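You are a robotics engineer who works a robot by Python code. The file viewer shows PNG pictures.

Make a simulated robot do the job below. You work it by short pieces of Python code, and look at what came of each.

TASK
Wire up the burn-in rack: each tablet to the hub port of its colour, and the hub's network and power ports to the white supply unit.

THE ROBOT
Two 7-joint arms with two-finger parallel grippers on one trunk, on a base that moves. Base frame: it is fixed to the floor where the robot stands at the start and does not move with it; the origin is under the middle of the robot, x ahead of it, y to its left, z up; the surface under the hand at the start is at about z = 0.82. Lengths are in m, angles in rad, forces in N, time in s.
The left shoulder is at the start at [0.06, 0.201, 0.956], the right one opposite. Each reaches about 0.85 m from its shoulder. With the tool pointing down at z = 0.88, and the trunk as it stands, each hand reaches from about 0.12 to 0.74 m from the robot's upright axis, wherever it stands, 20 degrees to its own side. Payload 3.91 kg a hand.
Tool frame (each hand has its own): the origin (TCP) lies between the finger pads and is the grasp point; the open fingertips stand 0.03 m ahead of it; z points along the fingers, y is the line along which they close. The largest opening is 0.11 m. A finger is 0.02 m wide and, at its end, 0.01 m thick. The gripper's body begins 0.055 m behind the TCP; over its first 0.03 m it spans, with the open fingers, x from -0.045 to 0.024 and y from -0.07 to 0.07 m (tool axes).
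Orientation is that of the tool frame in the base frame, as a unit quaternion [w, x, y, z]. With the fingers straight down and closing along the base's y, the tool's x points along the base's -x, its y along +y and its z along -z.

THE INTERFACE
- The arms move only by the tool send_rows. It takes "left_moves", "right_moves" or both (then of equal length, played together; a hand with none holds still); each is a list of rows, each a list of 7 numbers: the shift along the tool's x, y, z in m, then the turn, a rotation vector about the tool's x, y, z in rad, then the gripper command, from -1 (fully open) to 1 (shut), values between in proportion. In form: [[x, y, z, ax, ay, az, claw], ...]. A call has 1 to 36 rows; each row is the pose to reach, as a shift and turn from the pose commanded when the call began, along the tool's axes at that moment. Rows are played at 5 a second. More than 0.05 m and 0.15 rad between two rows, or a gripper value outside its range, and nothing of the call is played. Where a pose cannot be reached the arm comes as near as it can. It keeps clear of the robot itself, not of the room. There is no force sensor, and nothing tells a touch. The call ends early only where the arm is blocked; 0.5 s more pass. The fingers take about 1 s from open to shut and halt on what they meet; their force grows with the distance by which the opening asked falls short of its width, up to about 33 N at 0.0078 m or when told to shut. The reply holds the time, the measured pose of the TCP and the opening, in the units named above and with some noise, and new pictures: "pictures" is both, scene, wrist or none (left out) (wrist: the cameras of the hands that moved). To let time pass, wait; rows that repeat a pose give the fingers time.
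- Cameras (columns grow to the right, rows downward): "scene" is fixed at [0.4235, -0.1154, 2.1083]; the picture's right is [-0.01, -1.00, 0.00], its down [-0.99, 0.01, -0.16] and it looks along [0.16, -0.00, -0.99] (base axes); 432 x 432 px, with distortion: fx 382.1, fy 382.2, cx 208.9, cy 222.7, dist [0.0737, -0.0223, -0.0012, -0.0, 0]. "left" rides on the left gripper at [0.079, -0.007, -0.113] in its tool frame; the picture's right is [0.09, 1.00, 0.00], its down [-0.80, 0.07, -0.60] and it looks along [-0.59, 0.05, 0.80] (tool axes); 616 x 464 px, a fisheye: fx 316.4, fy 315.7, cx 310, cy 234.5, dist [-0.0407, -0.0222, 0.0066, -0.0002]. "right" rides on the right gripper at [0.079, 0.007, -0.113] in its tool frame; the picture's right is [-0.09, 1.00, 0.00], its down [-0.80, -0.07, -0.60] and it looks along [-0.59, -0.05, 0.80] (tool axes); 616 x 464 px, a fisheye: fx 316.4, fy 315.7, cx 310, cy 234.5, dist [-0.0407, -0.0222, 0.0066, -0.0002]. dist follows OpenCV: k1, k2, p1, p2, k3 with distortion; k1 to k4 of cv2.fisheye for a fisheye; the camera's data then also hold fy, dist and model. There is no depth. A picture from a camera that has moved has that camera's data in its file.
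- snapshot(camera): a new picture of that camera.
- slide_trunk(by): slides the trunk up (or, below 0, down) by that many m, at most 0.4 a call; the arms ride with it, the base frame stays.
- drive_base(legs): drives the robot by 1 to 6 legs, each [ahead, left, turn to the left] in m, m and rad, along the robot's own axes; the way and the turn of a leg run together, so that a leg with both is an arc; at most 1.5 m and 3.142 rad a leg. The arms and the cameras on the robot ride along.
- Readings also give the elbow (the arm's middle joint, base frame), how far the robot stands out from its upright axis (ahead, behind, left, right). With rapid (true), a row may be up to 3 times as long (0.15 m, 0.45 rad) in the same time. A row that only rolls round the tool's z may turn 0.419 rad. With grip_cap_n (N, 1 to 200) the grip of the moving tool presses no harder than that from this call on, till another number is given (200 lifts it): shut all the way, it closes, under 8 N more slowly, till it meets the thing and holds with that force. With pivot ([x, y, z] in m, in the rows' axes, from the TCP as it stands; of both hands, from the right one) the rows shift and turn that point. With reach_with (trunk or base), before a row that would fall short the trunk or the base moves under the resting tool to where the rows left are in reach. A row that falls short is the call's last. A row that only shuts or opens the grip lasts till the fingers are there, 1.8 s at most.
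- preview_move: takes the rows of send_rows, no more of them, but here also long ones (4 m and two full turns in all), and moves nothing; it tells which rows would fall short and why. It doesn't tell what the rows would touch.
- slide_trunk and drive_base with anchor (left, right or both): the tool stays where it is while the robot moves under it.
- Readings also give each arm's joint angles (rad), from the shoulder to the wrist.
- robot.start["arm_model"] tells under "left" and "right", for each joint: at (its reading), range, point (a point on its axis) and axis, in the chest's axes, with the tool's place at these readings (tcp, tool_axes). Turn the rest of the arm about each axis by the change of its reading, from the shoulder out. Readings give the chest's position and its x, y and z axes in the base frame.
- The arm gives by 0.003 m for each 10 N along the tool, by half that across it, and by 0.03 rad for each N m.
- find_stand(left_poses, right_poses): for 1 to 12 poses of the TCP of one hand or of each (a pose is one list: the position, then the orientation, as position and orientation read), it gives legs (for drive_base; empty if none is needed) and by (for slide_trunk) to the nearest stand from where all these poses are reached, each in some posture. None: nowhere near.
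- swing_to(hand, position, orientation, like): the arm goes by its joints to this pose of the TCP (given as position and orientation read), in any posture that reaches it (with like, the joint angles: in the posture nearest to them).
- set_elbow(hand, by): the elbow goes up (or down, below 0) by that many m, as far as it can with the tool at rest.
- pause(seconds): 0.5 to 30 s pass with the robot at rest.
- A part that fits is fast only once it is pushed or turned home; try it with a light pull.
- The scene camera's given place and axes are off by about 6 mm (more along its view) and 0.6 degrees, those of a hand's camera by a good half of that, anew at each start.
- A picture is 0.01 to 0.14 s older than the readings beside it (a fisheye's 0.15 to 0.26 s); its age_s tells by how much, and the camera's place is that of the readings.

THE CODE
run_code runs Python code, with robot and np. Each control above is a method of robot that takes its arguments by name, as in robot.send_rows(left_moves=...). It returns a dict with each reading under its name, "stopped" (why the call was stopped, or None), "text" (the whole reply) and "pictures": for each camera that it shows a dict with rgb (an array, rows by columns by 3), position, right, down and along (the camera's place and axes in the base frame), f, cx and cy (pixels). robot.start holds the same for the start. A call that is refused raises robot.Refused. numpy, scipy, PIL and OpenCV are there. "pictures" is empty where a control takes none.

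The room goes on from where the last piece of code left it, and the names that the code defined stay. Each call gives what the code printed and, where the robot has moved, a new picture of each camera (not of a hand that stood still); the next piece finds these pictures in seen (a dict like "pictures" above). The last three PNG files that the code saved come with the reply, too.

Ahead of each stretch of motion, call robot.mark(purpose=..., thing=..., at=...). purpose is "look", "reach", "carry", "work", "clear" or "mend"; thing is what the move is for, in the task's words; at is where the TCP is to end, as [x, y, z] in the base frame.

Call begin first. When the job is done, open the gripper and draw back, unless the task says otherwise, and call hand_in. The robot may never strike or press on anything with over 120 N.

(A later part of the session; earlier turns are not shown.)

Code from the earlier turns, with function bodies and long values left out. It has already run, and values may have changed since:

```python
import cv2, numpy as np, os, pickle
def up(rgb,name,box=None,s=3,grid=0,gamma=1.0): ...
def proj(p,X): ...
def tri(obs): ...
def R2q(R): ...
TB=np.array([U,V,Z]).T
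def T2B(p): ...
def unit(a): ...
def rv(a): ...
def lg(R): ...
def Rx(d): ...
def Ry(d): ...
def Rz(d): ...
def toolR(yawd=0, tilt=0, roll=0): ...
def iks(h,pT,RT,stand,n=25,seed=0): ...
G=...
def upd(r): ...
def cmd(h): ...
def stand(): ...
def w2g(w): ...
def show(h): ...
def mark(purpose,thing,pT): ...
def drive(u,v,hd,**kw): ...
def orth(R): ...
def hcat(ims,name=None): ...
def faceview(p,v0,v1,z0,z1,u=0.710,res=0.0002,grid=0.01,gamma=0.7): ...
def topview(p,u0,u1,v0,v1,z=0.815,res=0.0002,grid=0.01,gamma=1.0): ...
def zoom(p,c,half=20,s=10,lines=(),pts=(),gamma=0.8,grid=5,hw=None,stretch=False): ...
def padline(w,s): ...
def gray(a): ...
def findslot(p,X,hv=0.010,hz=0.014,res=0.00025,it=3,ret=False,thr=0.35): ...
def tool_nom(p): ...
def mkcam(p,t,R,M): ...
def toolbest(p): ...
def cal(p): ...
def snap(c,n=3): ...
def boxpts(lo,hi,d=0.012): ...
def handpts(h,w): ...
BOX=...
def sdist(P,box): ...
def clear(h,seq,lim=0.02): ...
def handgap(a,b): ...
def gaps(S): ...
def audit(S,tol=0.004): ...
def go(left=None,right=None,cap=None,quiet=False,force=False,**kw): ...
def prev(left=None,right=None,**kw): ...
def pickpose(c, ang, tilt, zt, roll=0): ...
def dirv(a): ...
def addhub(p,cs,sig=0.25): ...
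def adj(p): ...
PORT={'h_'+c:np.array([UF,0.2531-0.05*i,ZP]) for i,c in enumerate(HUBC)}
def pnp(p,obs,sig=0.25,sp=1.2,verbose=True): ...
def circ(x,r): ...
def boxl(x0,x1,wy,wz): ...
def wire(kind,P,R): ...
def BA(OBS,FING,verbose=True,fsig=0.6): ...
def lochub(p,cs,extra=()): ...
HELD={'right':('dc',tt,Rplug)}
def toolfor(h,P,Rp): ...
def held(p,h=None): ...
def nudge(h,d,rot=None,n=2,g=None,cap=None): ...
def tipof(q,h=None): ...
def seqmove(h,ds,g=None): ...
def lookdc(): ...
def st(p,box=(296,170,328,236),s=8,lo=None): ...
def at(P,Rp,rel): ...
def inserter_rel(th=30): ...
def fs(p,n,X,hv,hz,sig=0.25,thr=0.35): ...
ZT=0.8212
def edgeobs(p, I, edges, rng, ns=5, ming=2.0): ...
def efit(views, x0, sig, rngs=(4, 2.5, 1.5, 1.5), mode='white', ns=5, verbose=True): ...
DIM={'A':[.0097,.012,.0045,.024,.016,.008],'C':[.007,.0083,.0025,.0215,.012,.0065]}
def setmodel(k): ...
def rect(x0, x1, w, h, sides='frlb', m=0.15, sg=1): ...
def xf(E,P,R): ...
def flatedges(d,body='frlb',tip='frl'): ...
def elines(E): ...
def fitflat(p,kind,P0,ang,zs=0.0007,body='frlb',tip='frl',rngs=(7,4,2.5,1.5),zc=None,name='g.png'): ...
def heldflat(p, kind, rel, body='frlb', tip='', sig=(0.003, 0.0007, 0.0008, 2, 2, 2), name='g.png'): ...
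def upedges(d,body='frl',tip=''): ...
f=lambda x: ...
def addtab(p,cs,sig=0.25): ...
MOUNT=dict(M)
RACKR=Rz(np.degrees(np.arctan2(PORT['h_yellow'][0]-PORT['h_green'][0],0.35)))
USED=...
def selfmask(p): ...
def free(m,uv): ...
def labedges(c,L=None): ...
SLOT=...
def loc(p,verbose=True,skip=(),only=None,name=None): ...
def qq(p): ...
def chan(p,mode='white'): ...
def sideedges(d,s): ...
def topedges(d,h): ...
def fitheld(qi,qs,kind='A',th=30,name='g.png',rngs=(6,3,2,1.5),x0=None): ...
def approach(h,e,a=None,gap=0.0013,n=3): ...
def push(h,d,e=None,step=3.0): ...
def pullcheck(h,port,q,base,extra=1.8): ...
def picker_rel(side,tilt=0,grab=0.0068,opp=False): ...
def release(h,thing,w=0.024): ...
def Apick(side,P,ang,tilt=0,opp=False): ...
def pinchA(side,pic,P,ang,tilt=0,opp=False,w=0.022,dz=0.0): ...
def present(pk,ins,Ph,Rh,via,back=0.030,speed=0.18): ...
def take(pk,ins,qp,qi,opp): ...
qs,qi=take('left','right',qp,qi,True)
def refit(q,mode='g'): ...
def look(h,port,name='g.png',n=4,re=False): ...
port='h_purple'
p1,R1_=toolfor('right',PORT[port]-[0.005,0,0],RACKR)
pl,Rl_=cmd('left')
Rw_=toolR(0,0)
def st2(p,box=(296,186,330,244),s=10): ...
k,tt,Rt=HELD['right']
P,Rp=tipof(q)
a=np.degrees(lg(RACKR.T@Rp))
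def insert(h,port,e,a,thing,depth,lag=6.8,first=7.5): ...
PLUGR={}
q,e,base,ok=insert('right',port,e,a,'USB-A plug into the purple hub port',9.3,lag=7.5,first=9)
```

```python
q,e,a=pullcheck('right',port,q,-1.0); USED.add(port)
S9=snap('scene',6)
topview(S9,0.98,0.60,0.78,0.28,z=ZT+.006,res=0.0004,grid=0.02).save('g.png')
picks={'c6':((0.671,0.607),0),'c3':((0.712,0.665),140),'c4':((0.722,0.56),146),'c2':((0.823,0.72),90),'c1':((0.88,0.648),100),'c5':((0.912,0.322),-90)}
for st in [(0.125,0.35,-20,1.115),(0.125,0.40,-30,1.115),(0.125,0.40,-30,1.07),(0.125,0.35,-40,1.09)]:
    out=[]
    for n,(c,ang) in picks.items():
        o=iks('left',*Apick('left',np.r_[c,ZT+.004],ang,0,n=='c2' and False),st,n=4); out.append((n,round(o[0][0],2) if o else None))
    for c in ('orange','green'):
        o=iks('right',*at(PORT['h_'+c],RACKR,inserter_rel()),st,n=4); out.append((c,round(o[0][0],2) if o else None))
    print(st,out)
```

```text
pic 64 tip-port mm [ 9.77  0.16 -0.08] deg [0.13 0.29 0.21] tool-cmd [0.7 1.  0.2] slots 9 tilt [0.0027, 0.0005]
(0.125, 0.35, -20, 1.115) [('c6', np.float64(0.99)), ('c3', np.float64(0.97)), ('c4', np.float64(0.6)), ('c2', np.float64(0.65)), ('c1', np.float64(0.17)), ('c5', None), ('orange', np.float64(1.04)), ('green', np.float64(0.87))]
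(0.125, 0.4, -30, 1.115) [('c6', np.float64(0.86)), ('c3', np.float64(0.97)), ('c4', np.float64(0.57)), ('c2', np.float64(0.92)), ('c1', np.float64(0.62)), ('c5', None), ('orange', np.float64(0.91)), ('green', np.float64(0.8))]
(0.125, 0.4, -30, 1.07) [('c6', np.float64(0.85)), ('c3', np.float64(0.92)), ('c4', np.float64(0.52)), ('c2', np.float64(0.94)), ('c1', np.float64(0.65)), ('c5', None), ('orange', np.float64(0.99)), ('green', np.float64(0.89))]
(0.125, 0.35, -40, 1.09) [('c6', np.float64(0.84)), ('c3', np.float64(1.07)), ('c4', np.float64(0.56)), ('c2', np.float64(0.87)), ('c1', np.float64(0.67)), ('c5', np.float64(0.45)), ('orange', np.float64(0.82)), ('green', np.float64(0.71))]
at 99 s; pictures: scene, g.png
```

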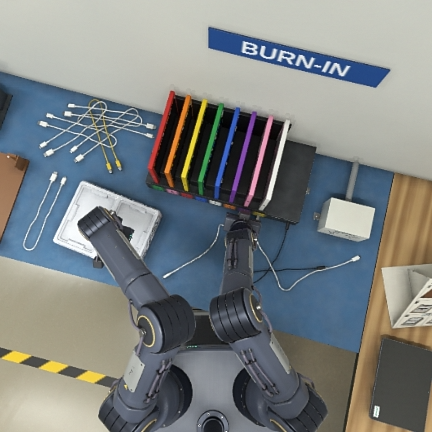

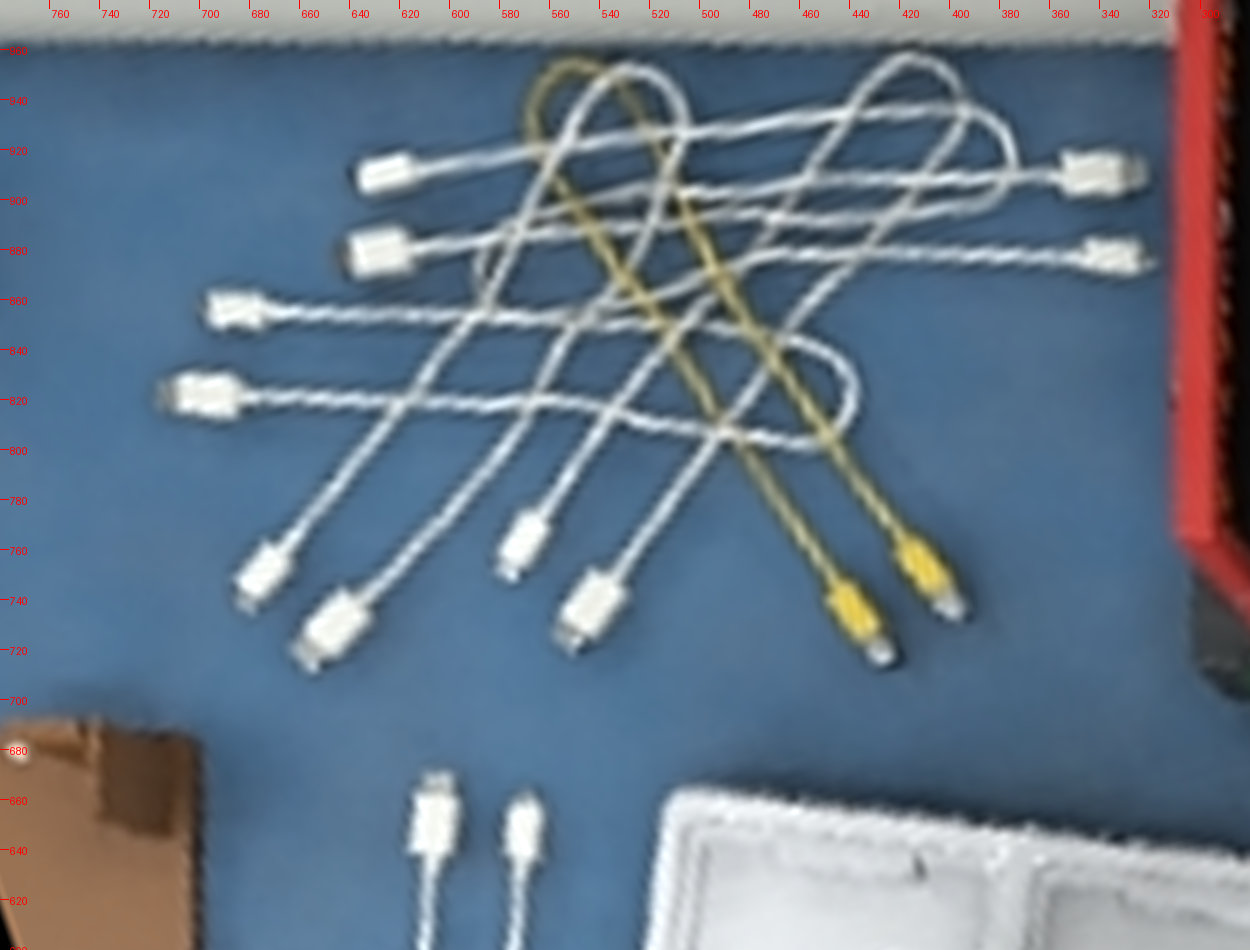

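```python
def swing(h,p,R,like=None):
    kw={} if like is None else {'like':[float(x) for x in like]}
    r=upd(robot.swing_to(hand=h,position=[float(x) for x in T2B(p)],orientation=[float(x) for x in R2q(TB@R)],**kw)); G.cmd[h]=(np.array(p,float),R); show(h); return r
def ikpref(h,p,R,st=None,q5max=1.3):
    o=[x for x in iks(h,p,R,stand() if st is None else st,n=30) if abs(x[1][4])<q5max and x[1][5]>0]
    return o[0]
pL=np.array([0.37,0.40,1.02]); RL=toolR(42,0)
o=ikpref('left',pL,RL); print(o)
w0=release('right','USB-A plug in the purple hub port')
go(right=[w0,((0.56,-0.07,1.0),Rz(48)@toolR(25,30,15),w2g(0.022))],speed=0.2)
mark('reach','USB-A plug of the white cable left of the trays',(0.675,0.607,0.85))
swing('left',pL,RL,o[1])
r=drive(0.115,0.37,-33); print(r['stopped'],r['stands out']); show('left'); show('right')
```

```text
(np.float64(0.8878267207356241), array([-0.1241,  0.369 , -0.6938,  1.7651, -0.0893,  0.9147, -0.002 ]), array([0.1866, 0.2343, 1.4153]))
clear:  right {'finger-hub': (np.float64(8.7), 0), 'finger-tablets': (np.float64(15.5), 0)}
right t=103.6 p [ 0.5605 -0.0697  0.9997] err mm [ 0.5  0.3 -0.3] deg [ 0.07 -0.09  0.22] w 0.0228 elb [ 0.41 -0.38  1.35] q [ 0.36  0.6   0.5   1.87 -0.1   0.64 -0.82]
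left t=107.7 p [0.37   0.3998 1.0202] err mm [ 0.  -0.2  0.2] deg [ 0.31 -0.09  0.09] w 0.0260 elb [0.18 0.23 1.42] q [-0.12  0.36 -0.68  1.77 -0.1   0.91  0.02]
stand [  0.1191   0.3762 -32.7003   1.1136]
None [0.517, 0.287, 0.465, 0.436]
left t=110.6 p [0.6782 0.5    1.0201] err mm [0. 0. 0.] deg [0. 0. 0.] w 0.0260 elb [0.43 0.53 1.42] q [-0.11  0.36 -0.67  1.76 -0.1   0.92  0.01]
right t=110.6 p [0.4536 0.045  0.999 ] err mm [0. 0. 0.] deg [0. 0. 0.] w 0.0228 elb [ 0.12 -0.05  1.35] q [ 0.36  0.6   0.5   1.87 -0.1   0.64 -0.82]
at 111 s; pictures: scene, right, left
```

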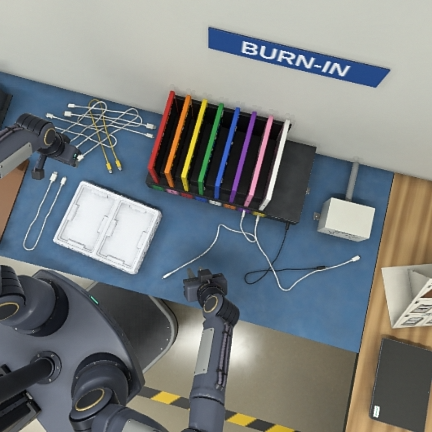

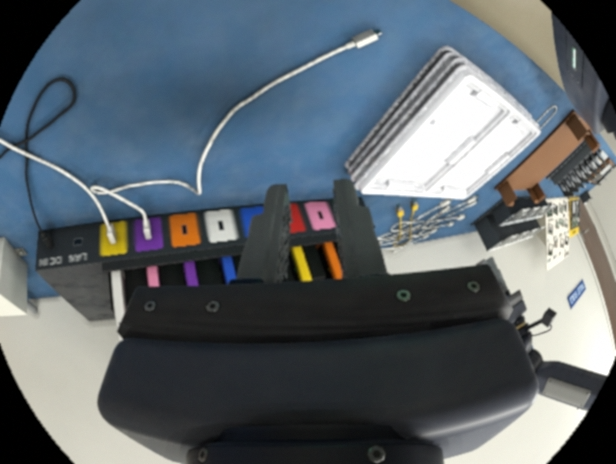

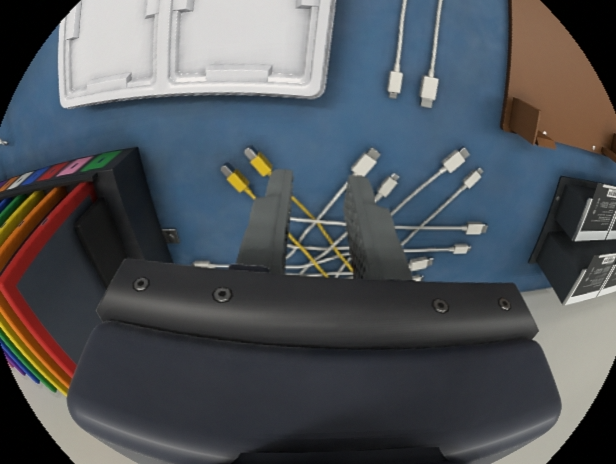

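```python
L20=snap('left',5); q20=loc(L20); R20=snap('right',4); qr20=loc(R20); S10=snap('scene',4)
print('tray',tri([(q20,(62,107)),(S10,(161,212.5))]),tri([(q20,(323,96)),(S10,(81.5,181.5))]))
print('post',tri([(q20,(536,129)),(S10,(27,165))]))
P3,a3=fitflat(q20,'A',(0.713,0.66),140,rngs=(9,5,3,1.5),name=None)
P4,a4=fitflat(q20,'A',(0.722,0.557),146,body='frl',rngs=(9,5,3,1.5),name=None)
P6,a6=fitflat(q20,'A',(0.671,0.607),0,rngs=(9,5,3,1.5),name=None)
topview(q20,0.98,0.60,0.90,0.28,z=ZT+.006,res=0.0005,grid=0.02).save('g.png')
```

```text
loc 66 left tool-cmd [ 0.07 -0.37  0.01] [-0.03 -0.03 -0.04] {} edges 0 med 0.00
loc 67 right tool-cmd [-0.83  0.76  0.84] [-0.1  -0.08  0.03] {'h_pink': 0.3, 'h_white': 0.1, 'h_orange': 0.1, 'lanh': 0.2} edges 51 med 0.19
tray (array([0.622 , 0.2161, 0.8572]), [array([-0. , -0.4]), array([ 0. , -0.1])]) (array([0.6598, 0.5059, 0.8376]), [array([-0.1, -1.7]), array([ 0.1, -0.5])])
post (array([0.6318, 0.5986, 1.0154]), [array([-0.9,  3.3]), array([-0.3,  0.5])])
fit [  0.7145   0.6662   0.825  134.8487] sd [0.0003 0.0004 0.0007 0.4671] n 35 edge res {'0.0': 0.2, '0.1': -0.07, '0.2': -0.02, '0.3': -0.09, '0.4': -0.27, '0.5': 0.1, '0.6': 0.05}
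fit [  0.7208   0.5609   0.8251 143.6382] sd [0.0003 0.0002 0.0007 0.3971] n 30 edge res {'0.0': 0.13, '0.1': -0.03, '0.2': 0.01, '0.3': -0.15, '0.4': 0.06, '0.5': 0.04}
fit [ 0.6698  0.6099  0.8245 -4.8592] sd [0.0002 0.0004 0.0009 0.4079] n 35 edge res {'0.0': -0.24, '0.1': -0.07, '0.2': -0.09, '0.3': -0.18, '0.4': 0.04, '0.5': -0.22, '0.6': -0.19}
at 111 s; pictures: g.png
```

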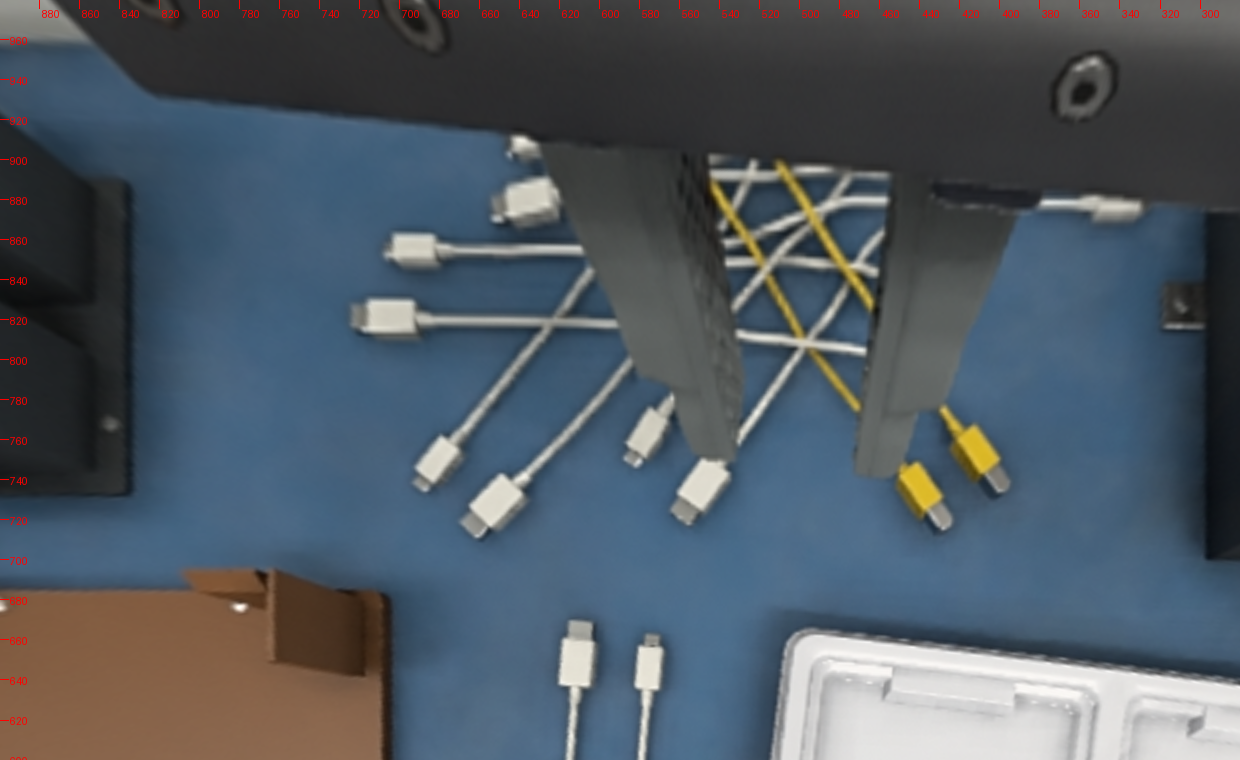

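```python
BOX['tray']=([.42,.225,.8],[.645,.525,.860],-8); BOX['batt']=([.73,.83,.8],[.90,1.1,.95],0)
P2,a2=fitflat(q20,'A',(0.822,0.724),90,rngs=(6,4,3,1.5),name=None)
pg,Rg=Apick('left',P2,a2); pre=pg-0.025*Rg[:,2]
mark('reach','USB-A plug of a white cable in the pile',pg)
Ph=np.array([0.59,0.14,0.975]); Rh=Rz(20)@Rx(30)
go(left=[(pre+[-0.03,-0.045,0.045],Rz(-22)@Rg),(pre,Rg,w2g(0.026))])
L21=snap('left',4)
P2,a2=fitflat(L21,'A',P2,a2,rngs=(8,4,2.5,1.5))
```

```text
fit [ 0.822   0.7247  0.8251 87.0003] sd [0.0005 0.0005 0.0007 0.6248] n 35 edge res {'0.0': 0.03, '0.1': 0.08, '0.2': 0.19, '0.3': -0.15, '0.4': -0.14, '0.5': 0.06, '0.6': 0.05}
left t=114.2 p [0.8216 0.7247 0.8754] err mm [-0.6 -3.1 -0.7] deg [-0.14 -0.18 -0.05] w 0.0260 elb [0.59 0.57 1.23] q [ 0.61  1.01 -0.78  0.92  0.52  1.09  0.92]
fit [ 0.8236  0.7279  0.8222 89.9891] sd [0.0001 0.0002 0.0005 0.2985] n 35 edge res {'0.0': -0.34, '0.1': 0.03, '0.2': 0.05, '0.3': -0.03, '0.4': 0.23, '0.5': -0.28, '0.6': -0.91}
at 114 s; pictures: scene, left, g.png
```

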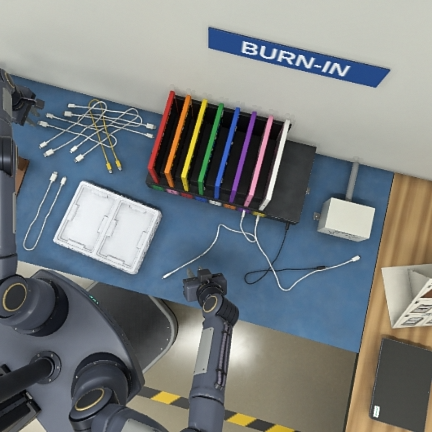

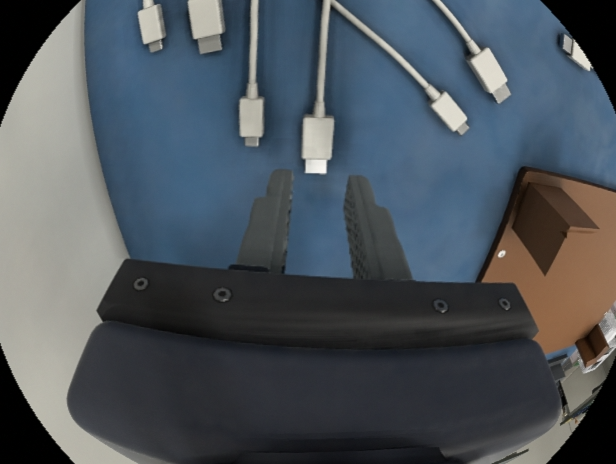

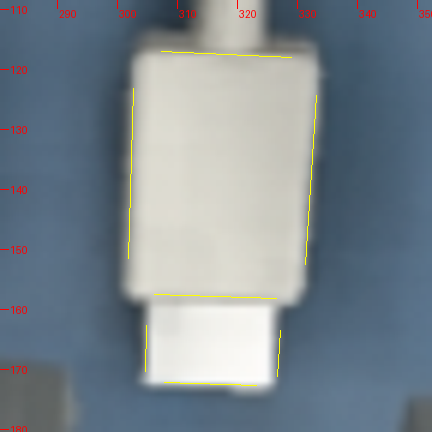

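```python
P2,a2=fitflat(L21,'A',P2,a2,zs=0.00003,body='rlb',tip='frl',rngs=(4,2.5,1.5),name=None)
rel0=pinchA('left',L21,P2,a2,0,False,dz=-0.0003)
L22=snap('left',4)
relA=heldflat(L22,'A',rel0,body='rlb',sig=(.003,.0005,.0003,.5,.5,.5),name=None)
HELD['left']=('A',relA[0],rel0[1]@Rx(90))
p0,R0_=cmd('left')
mark('carry','USB-A plug, to hand it to the right hand upright',toolfor('left',Ph,Rh)[0])
go(left=[(p0+[-0.005,-0.015,0.06],R0_),(np.array([0.70,0.52,1.09]),toolR(60,0,-15))])
```

```text
fit [ 0.8234  0.7269  0.8252 90.4359] sd [0.0001 0.0001 0.     0.251 ] n 28 edge res {'0.0': -0.16, '0.1': -0.32, '0.2': -0.38, '0.3': -0.42, '0.4': -0.14, '0.5': -1.36}
clear:  left {'finger-table': (np.float64(0.3), 2)}
left t=115.5 p [0.8236 0.7308 0.8499] err mm [ 0.1 -0.2 -1.6] deg [-0.09  0.07 -0.2 ] w 0.0217 elb [0.6  0.57 1.21] q [ 0.65  1.07 -0.77  0.88  0.54  1.07  0.96]
left t=116.2 p [0.8233 0.7311 0.8497] err mm [-0.2  0.2 -1.8] deg [-0.02  0.16 -0.2 ] w 0.0110 elb [0.6  0.58 1.21] q [ 0.65  1.07 -0.77  0.88  0.54  1.07  0.96]
fit [-0.0014 -0.     -0.0001 -0.0607 -0.0459 -0.866 ] sd [0.0002 0.0002 0.0003 0.4974 0.4876 0.4874] n 15 edge res {'0.0': -0.08, '0.1': -0.08, '0.2': 0.03}
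clear:  left {'finger-table': (np.float64(12.3), 0)}
left t=118.9 p [0.699  0.5196 1.0913] err mm [-1.  -0.4  1.3] deg [ 0.06  0.08 -0.07] w 0.0109 elb [0.37 0.56 1.43] q [-0.38  0.19 -0.98  1.76  0.    0.86  1.01]
at 119 s; pictures: scene, left
```

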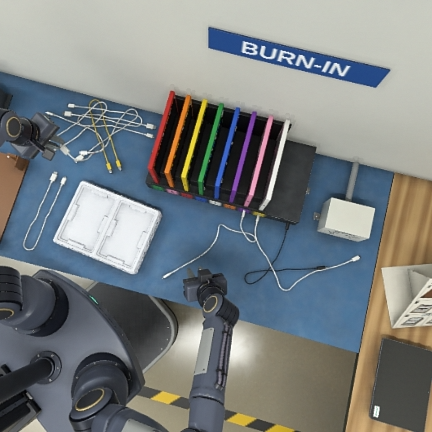

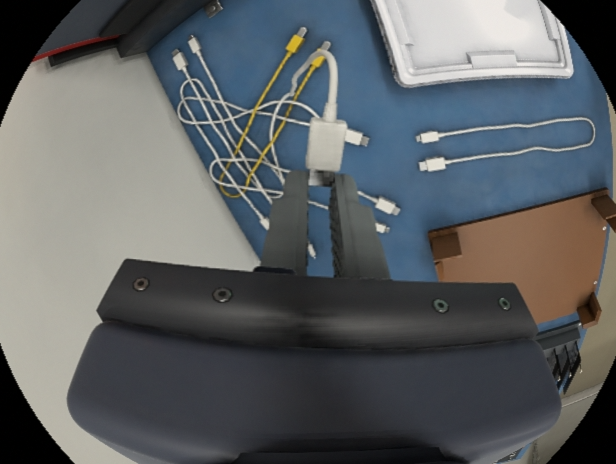

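```python
L23=snap('left',5); show('left')
hcat([zoom(L22,(320,160),50,5,hw=35,grid=10),zoom(L23,(320,160),50,5,hw=35,grid=10)],'f.png')
```

```text
left t=118.9 p [0.699  0.5196 1.0913] err mm [-1.  -0.4  1.3] deg [ 0.06  0.08 -0.07] w 0.0109 elb [0.37 0.56 1.43] q [-0.38  0.19 -0.98  1.76  0.    0.86  1.01]
at 119 s; pictures: f.png
```

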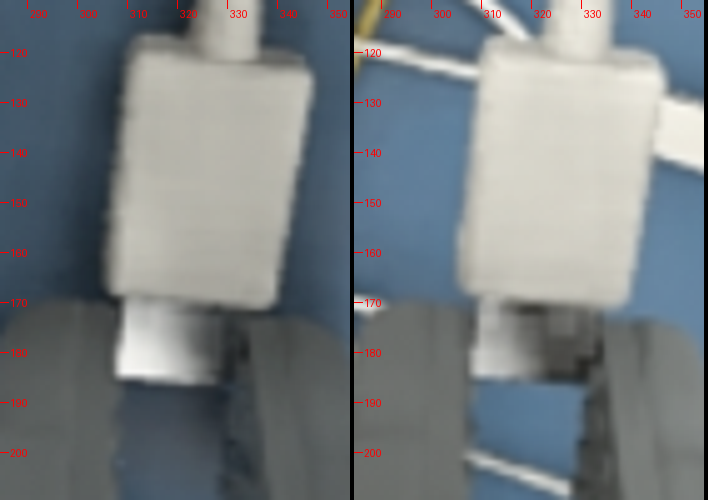

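```python
relA=heldflat(L23,'A',rel0,body='rlb',sig=(.003,.0007,.0003,.3,.3,3),name=None)
HELD['left']=('A',relA[0],relA[1]@Rx(90))
qp,qi=present('left','right',Ph,Rh,[(np.array([0.61,0.32,1.05]),toolR(35,0,-42))])
```

```text
fit [-0.0013 -0.0003 -0.      0.0025 -0.0282 -1.1557] sd [0.0001 0.0002 0.0003 0.2986 0.2985 0.5495] n 15 edge res {'0.0': 0.05, '0.1': -0.22, '0.2': 0.01}
clear:  hands 23.7 mm at 12
left t=123.3 p [0.5847 0.1624 0.989 ] err mm [-1.8 -0.5  1.3] deg [-0.07  0.15  0.06] w 0.0109 elb [0.47 0.44 1.38] q [-0.26  0.68 -0.26  2.15  2.47  0.66 -1.48]
right t=123.3 p [0.5492 0.1011 1.0135] err mm [-0.2 -0.2 -0.4] deg [-0.07 -0.17  0.19] w 0.0206 elb [ 0.21 -0.06  1.31] q [ 0.15  0.84  0.5   1.54  0.01  0.79 -0.59]
loc 72 left tool-cmd [-2.43 -1.34  1.79] [-0.11  0.15  0.05] {'t_blue': 0.2, 't_purple': 0.5, 't_pink': 0.1, 't_white': 0.2} edges 26 med 0.09
loc 73 right tool-cmd [-0.51 -0.21 -0.65] [-0.16 -0.14  0.08] {'h_green': 0.6, 'h_pink': 0.1, 'h_red': 0.1, 'h_blue': 0.1, 'h_white': 0.1, 'h_orange': 0.1, 'lanh': 0.2, 't_white': 0.1} edges 80 med 0.13
at 123 s; pictures: scene, right, left, g.png
```

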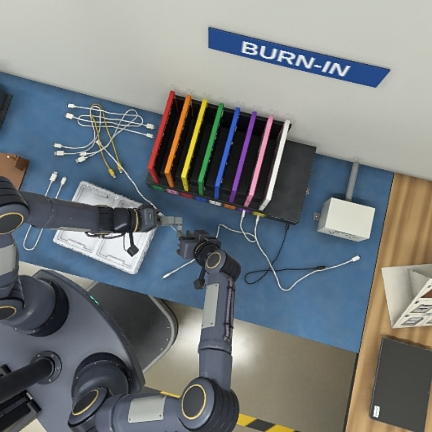

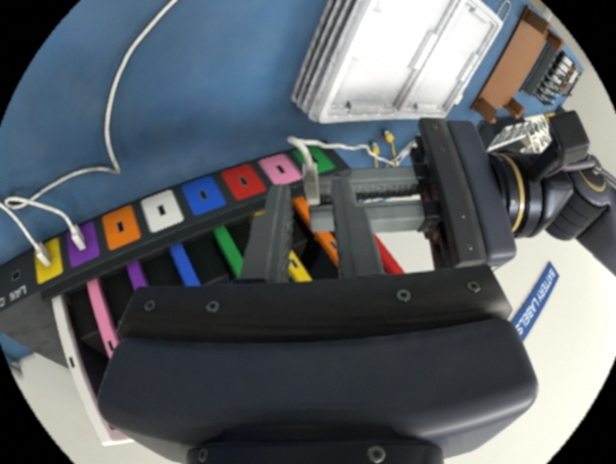

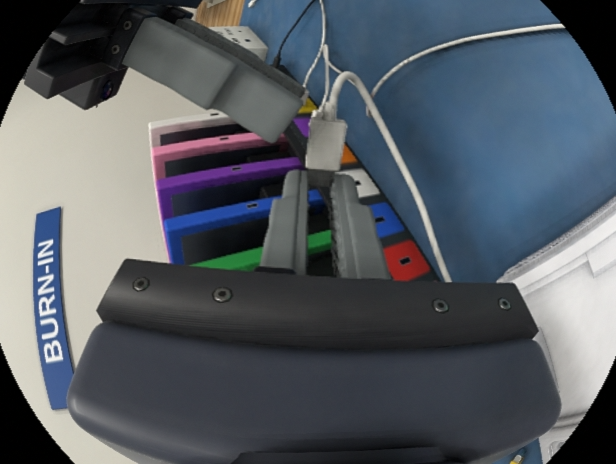

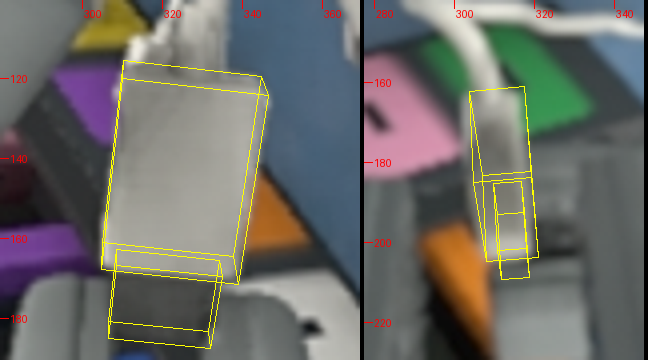

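```python
qs,qi=take('left','right',qp,qi,False)
S11=snap('scene',5); topview(S11,0.98,0.60,0.78,0.22,z=ZT+.006,res=0.0006,grid=0.05).save('f.png')
```

```text
right t=125.4 p [0.5567 0.1179 0.9957] err mm [-0.5  0.4  1.7] deg [-0.23  0.32 -0.03] w 0.0069 elb [ 0.23 -0.05  1.3 ] q [ 0.11  0.88  0.48  1.54  0.    0.74 -0.56]
loc 74 left tool-cmd [-0.48 -1.02  2.56] [ 0.15 -0.19  0.1 ] {'h_white': 0.2, 'h_orange': 0.2, 'lanh': 0.1, 't_purple': 0.2, 't_pink': 0.1, 't_white': 0.1} edges 31 med 0.13
loc 75 right tool-cmd [-1.39  0.53  1.03] [-0.17  0.06  0.16] {'h_green': 0.2, 'h_red': 0.1, 'h_blue': 0.1, 'h_white': 0.1, 'h_orange': 0.1, 't_white': 0.3} edges 79 med 0.12
fit [ 0.0014 -0.0004 -0.0014 -0.0272  0.5588 -0.0102] sd [0.0002 0.0001 0.0001 0.2    0.3143 0.1994] n 24 edge res {'0.0': -0.04, '0.1': -0.09, '0.2': 0.07, '0.3': 0.3, '1.0': 0.13, '1.1': -0.34, '1.2': -0.19, '1.3': -0.13, '1.4': 1.21}
at 130 s; pictures: scene, right, left, g.png, f.png
```

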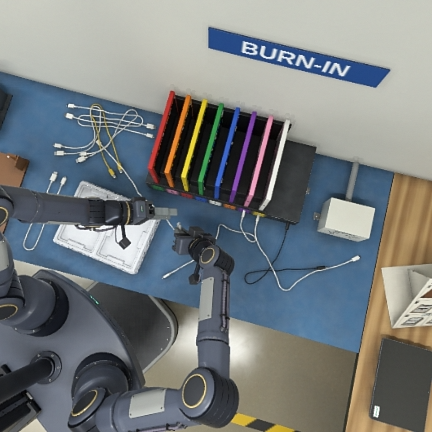

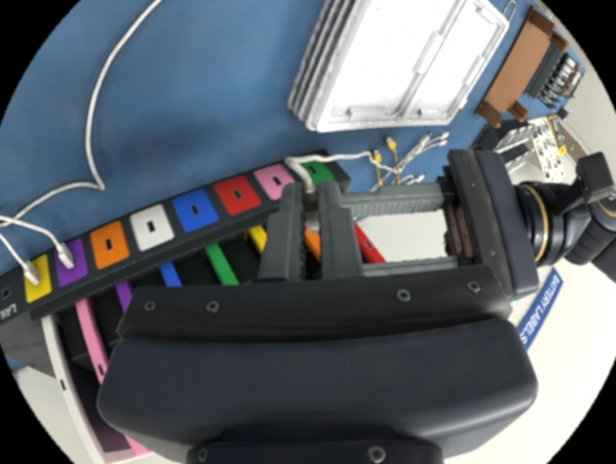

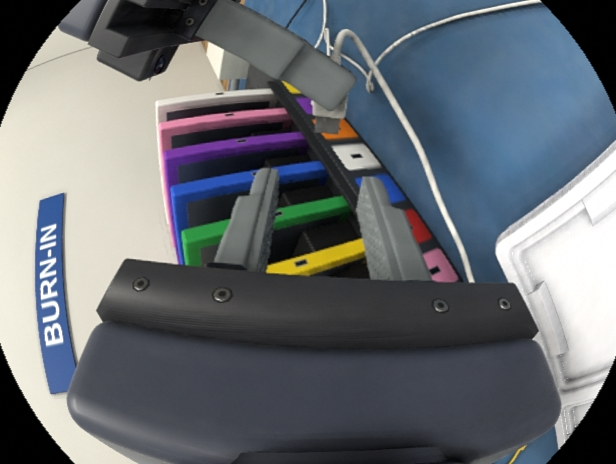

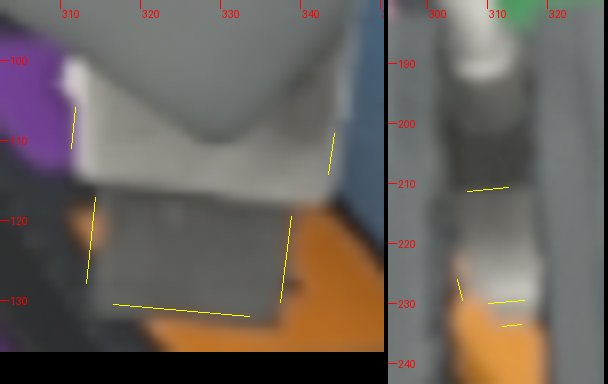

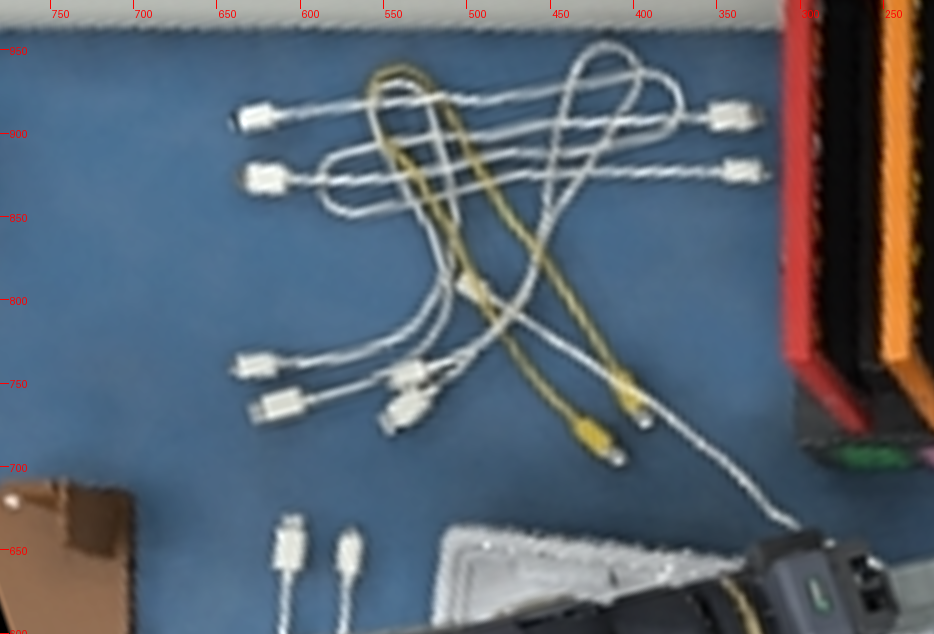

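```python
port='h_orange'
def tohub(port,wl):
    p1,R1_=toolfor('right',PORT[port]-[0.005,0,0],RACKR)
    mark('carry','USB-A plug to the %s hub port'%port[2:],toolfor('right',PORT[port]+[0.009,0,0],RACKR)[0])
    go(right=[(p1+[-0.045,0.0,0.045],Rz(4)@R1_),(p1,R1_)],left=wl,speed=0.17)
    return look('right',port,re=True)
pl,Rl_=cmd('left')
wl=[(np.array([0.61,0.33,1.03]),toolR(40,0,-40)),(np.array([0.725,0.60,0.95]),toolR(100,0),w2g(0.026))]
q,e,a=tohub(port,wl)
```

```text
clear:  right {'finger-table': (np.float64(17.9), 16), 'finger-hub': (np.float64(18.9), 16)} hands 44.6 mm at 0
left t=135.2 p [0.7233 0.6005 0.9503] err mm [-1.7  0.5  0.3] deg [ 0.06  0.1  -0.15] w 0.0267 elb [0.48 0.66 1.34] q [ 0.99  0.52  0.4   1.59  2.54 -0.93 -1.16]
right t=135.2 p [0.6569 0.0047 0.8682] err mm [-1.7 -0.3 -1.9] deg [ 0.08 -0.11 -0.18] w 0.0070 elb [0.33 0.02 1.26] q [-0.22  1.17 -0.06  1.27 -0.22  0.28 -0.25]
  refit mm [-0.2  -0.08] y now -0.57
  pic 77 tip-port mm [-5.6   0.19 -0.49] deg [-0.1   0.01 -0.17] tool-cmd [-0.6  0.5 -0.6] slots 7 tilt [0.0024, -0.0009]
at 135 s; pictures: scene, right, left, g.png
```

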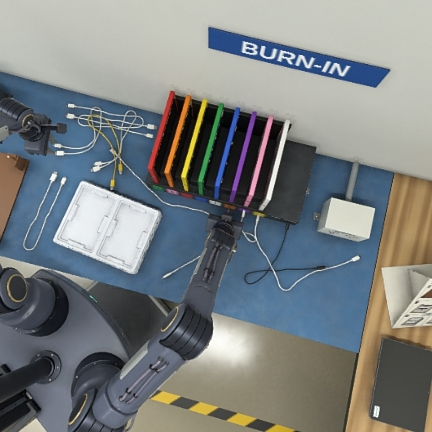

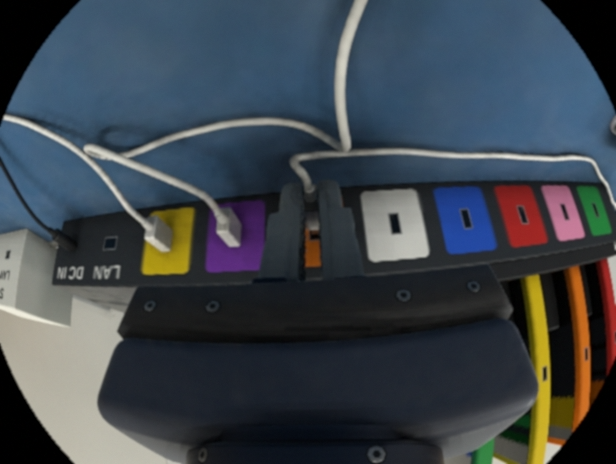

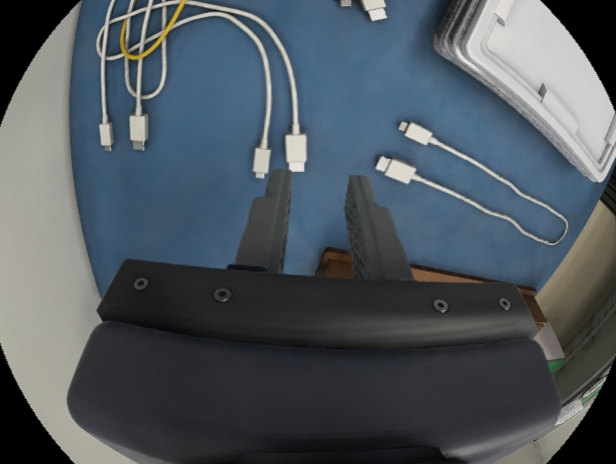

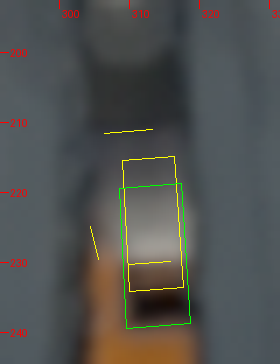

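```python
def sety(h,q,port,y):
    HELD[h][1][1]=y; P,Rp=tipof(q); return (P-PORT[port])@RACKR,np.degrees(lg(RACKR.T@Rp))
e,a=sety('right',q,port,-0.00025)
q,e,base,ok=insert('right',port,e,a,'USB-A plug into the orange hub port',9.5,lag=7.5,first=9)
if ok and e[0]>0.0088:
    q,e,a=pullcheck('right',port,q,base+0.4); USED.add(port)
L24=snap('left',4); S12=snap('scene',5)
hcat([topview(S12,0.98,0.62,0.72,0.26,z=ZT+.006,res=0.0007,grid=0.05),topview(L24,0.98,0.62,0.72,0.44,z=ZT+.006,res=0.0007,grid=0.05)],'f.png')
```

```text
pic 78 tip-port mm [-2.17 -0.36  0.88] deg [-0.06  0.06 -0.12] tool-cmd [-1.5  0.1  0.4] slots 7 tilt [0.0024, -0.0009]
  pic 79 tip-port mm [-0.7   0.41  0.69] deg [-0.08  0.02 -0.14] tool-cmd [-0.9  0.5  1. ] slots 8 tilt [0.0024, -0.0009]
  pic 80 tip-port mm [ 4.43 -0.11 -0.24] deg [-0.12  0.42 -0.23] tool-cmd [-5.3  0.5  1.1] slots 8 tilt [0.0013, -0.0005]
  pic 81 tip-port mm [ 9.75 -0.18 -0.2 ] deg [-0.04  0.76 -0.11] tool-cmd [-8.   0.3  1.3] slots 8 tilt [0.0006, -0.0001]
  pic 82 tip-port mm [ 9.73 -0.2  -0.13] deg [-0.07  0.06 -0.1 ] tool-cmd [1.  0.3 0.9] slots 8 tilt [0.0028, -0.001]
at 140 s; pictures: scene, right, g.png, f.png
```

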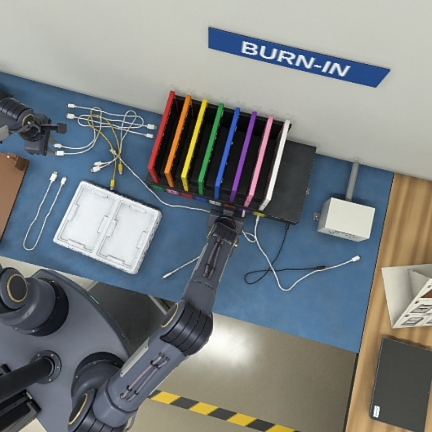

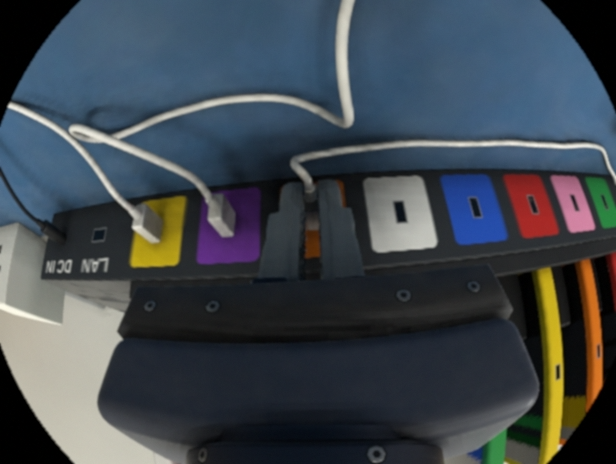

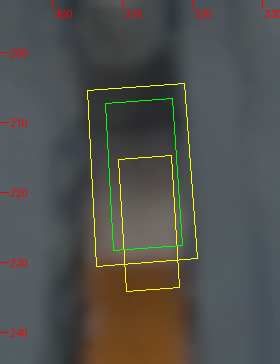

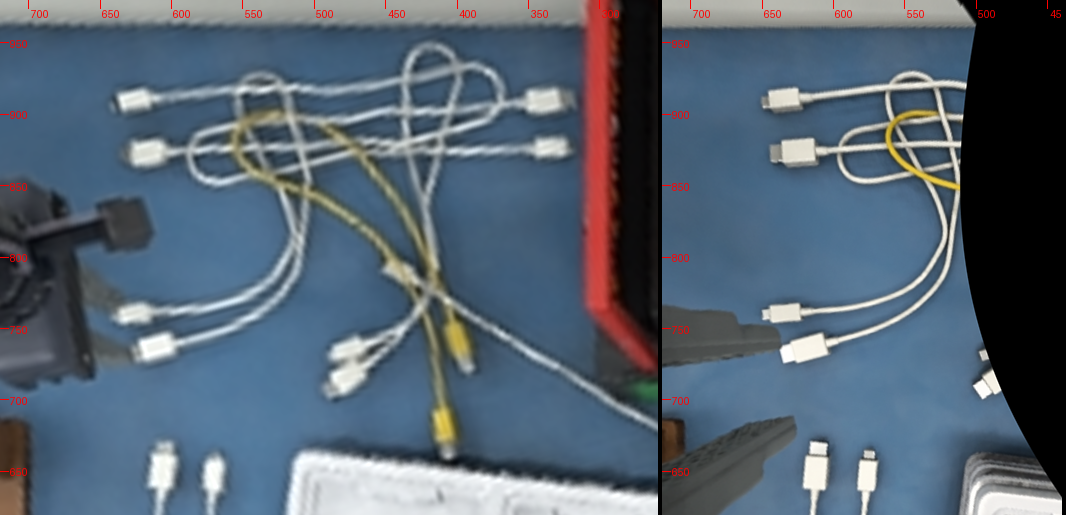

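```python
def waitpose():
    pb,Rb_=at(Ph,Rh,inserter_rel()); return (pb-0.09*Rb_[:,2],Rb_,w2g(0.022))
def nextpick(P,ang,port_done,w=0.022,tilt=0,opp=False,via=(),body='rlb',tip='frl'):
    pg,Rg=Apick('left',P,ang,tilt,opp); pre=pg-0.025*Rg[:,2]
    wr=[release('right','USB-A plug in the %s hub port'%port_done[2:]),waitpose()] if port_done else None
    mark('reach','USB-A plug of the next white cable',pg)
    go(left=list(via)+[(pre,Rg,w2g(w+0.004))],right=wr)
    L=snap('left',4); P,ang=fitflat(L,'A',P,ang,zs=0.00003,body=body,tip=tip,rngs=(8,4,2.5,1.5))
    return L,P,ang
def pinch2(L,P,ang,w=0.022,tilt=0,opp=False):
    rel0=pinchA('left',L,P,ang,tilt,opp,w=w,dz=-0.0003)
    if not 0.0095<G.r['left_grip_width']<0.0125: raise RuntimeError('odd pinch')
    L=snap('left',4); relA=heldflat(L,'A',rel0,body='b' if opp else 'rlb',sig=(.003,.0007,.0003,.3,.3,.5 if opp else 2),name='f.png')
    HELD['left']=('A',relA[0],relA[1]@Rx(90))
P3,a3=fitflat(L24,'A',(0.731,0.636),104,zs=0.00003,rngs=(6,4,2.5,1.5),name=None)
L,P3,a3=nextpick(P3,a3,port,w=0.020)
pinch2(L,P3,a3,w=0.020)
```

```text
fit [  0.7318   0.6368   0.8252 103.7815] sd [0.0001 0.0001 0.     0.2995] n 35 edge res {'0.0': -0.6, '0.1': 0.0, '0.2': 0.09, '0.3': -0.56, '0.4': 0.02, '0.5': -0.34, '0.6': -0.17}
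clear:  right {'finger-hub': (np.float64(11.3), 0), 'finger-tablets': (np.float64(18.5), 0)}
left t=143.7 p [0.7311 0.6398 0.8755] err mm [-0.  -0.2 -0.7] deg [-0.   0.   0.2] w 0.0251 elb [0.51 0.68 1.3 ] q [ 1.04  0.68  0.32  1.53  2.52 -0.8  -1.16]
right t=143.7 p [0.5296 0.0667 1.0607] err mm [-0.5  0.   1.8] deg [-0.19 -0.21 -0.21] w 0.0228 elb [ 0.17 -0.05  1.34] q [ 0.2   0.72  0.49  1.52  0.07  0.93 -0.63]
fit [  0.7314   0.6378   0.8252 104.5986] sd [0.0001 0.0001 0.     0.3647] n 30 edge res {'0.0': -0.31, '0.1': -0.25, '0.2': -0.49, '0.3': -0.34, '0.4': -1.02, '0.5': -0.47}
clear:  left {'finger-table': (np.float64(0.2), 2)}
left t=145.2 p [0.7304 0.6418 0.8505] err mm [-0.2  0.7 -0.9] deg [-0.03  0.41  0.03] w 0.0198 elb [0.52 0.68 1.28] q [ 1.04  0.73  0.3   1.51  2.49 -0.76 -1.14]
left t=145.9 p [0.7307 0.6409 0.8521] err mm [ 0.1 -0.1  0.7] deg [-0.08  0.31  0.03] w 0.0106 elb [0.52 0.68 1.28] q [ 1.04  0.73  0.3   1.51  2.49 -0.76 -1.14]
fit [ 0.0002 -0.0002 -0.0007 -0.0417 -0.1079 -0.6616] sd [0.0003 0.0002 0.0009 0.3016 0.3146 0.5588] n 15 edge res {'0.0': -0.32, '0.1': -0.19, '0.2': -0.15}
at 146 s; pictures: scene, right, left, g.png, f.png
```

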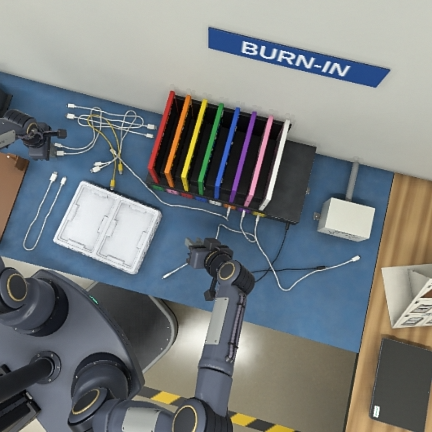

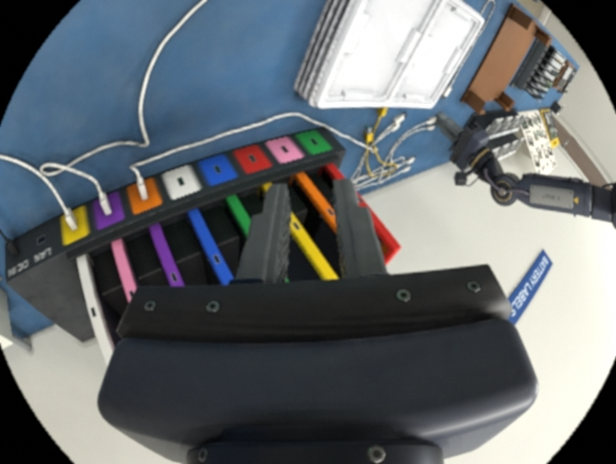

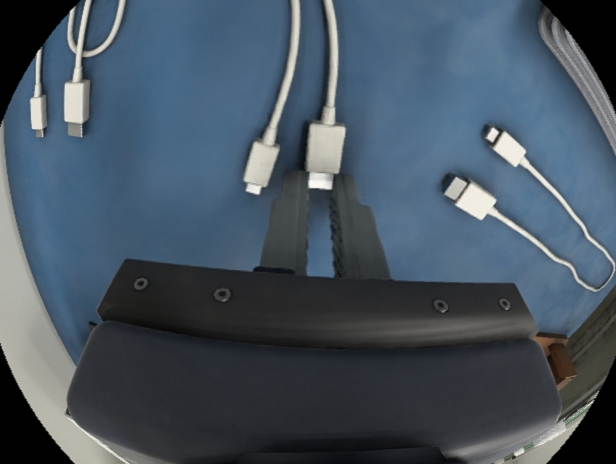

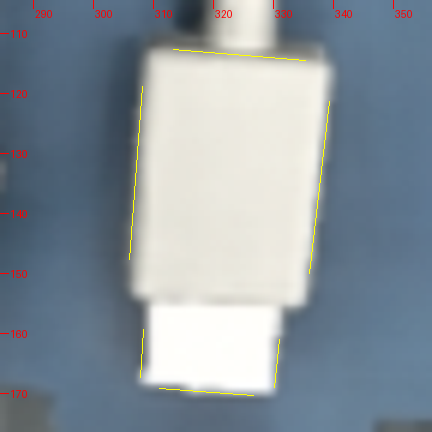

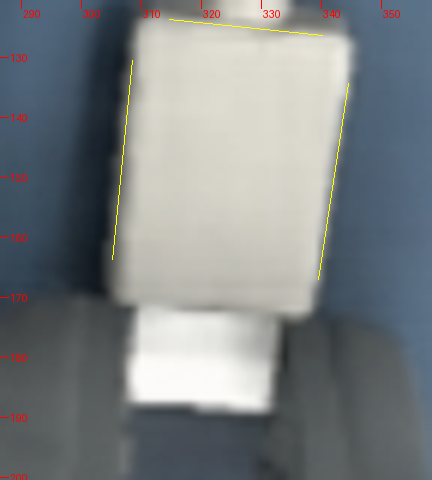

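```python
p0,R0_=cmd('left')
qp,qi=present('left','right',Ph,Rh,[(p0+[-0.012,-0.015,0.05],R0_),(np.array([0.66,0.50,0.97]),toolR(70,0,-12)),(np.array([0.605,0.32,1.01]),toolR(38,0,-40))])
```

```text
clear:  left {'finger-table': (np.float64(12.0), 0)} hands 22.1 mm at 18
left t=150.6 p [0.5831 0.1644 0.9896] err mm [-1.8  1.5  1.5] deg [-0.14 -0.15 -0.05] w 0.0106 elb [0.58 0.61 1.23] q [ 0.74  0.98  0.99  2.16  0.41 -0.51 -0.01]
right t=150.6 p [0.5493 0.1016 1.0136] err mm [-0.1  0.3 -0.3] deg [ 0.01 -0.02 -0.24] w 0.0210 elb [ 0.21 -0.05  1.32] q [ 0.13  0.83  0.47  1.55  0.05  0.78 -0.61]
loc 87 left tool-cmd [-1.82  1.75  1.95] [-0.11 -0.05  0.05] {'t_purple': 0.1, 't_pink': 0.1, 't_white': 0.1} edges 23 med 0.11
loc 88 right tool-cmd [-1.11  0.52  0.36] [-0.07 -0.12 -0.18] {'h_pink': 0.1, 'h_red': 0.1, 'h_blue': 0.1, 'h_white': 0.1, 'lanh': 0.1, 't_white': 0.1} edges 81 med 0.12
at 151 s; pictures: scene, right, left, g.png
```

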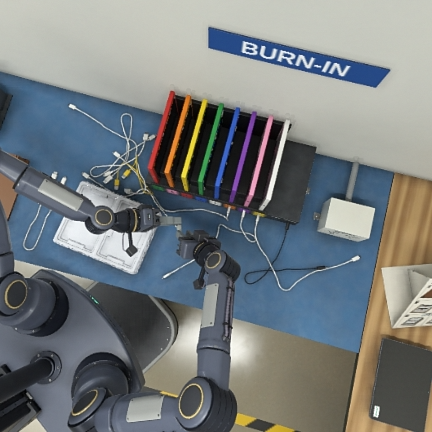

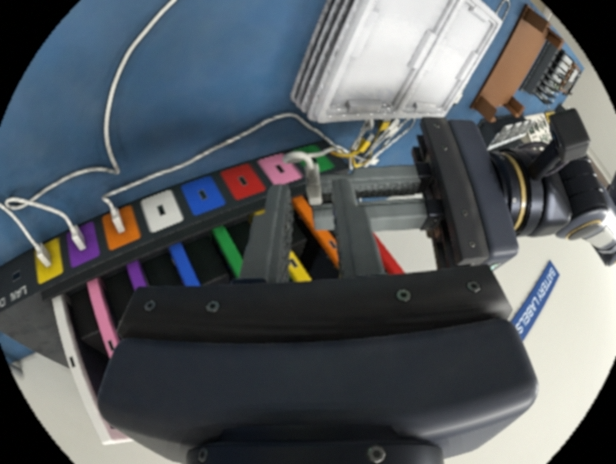

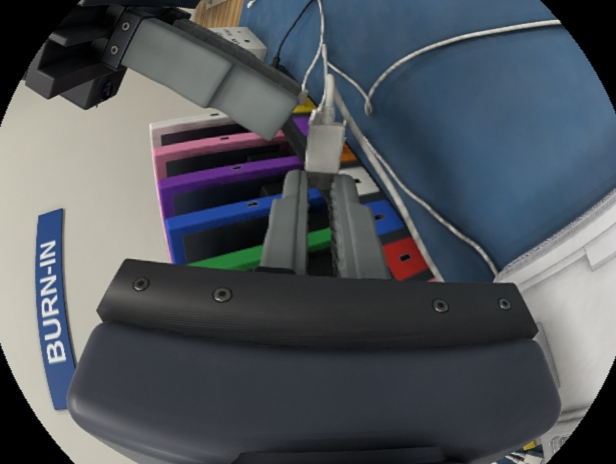

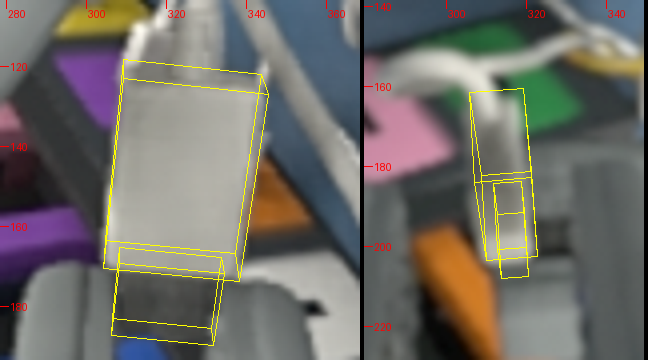

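```python
S13=snap('scene',8)
topview(S13,0.98,0.60,0.70,0.20,z=ZT+.006,res=0.0005,grid=0.05).save('f.png')
zoom(qi,(375,145),40,9,hw=55,grid=10).save('g.png')
```

```text
at 151 s; pictures: f.png, g.png
```

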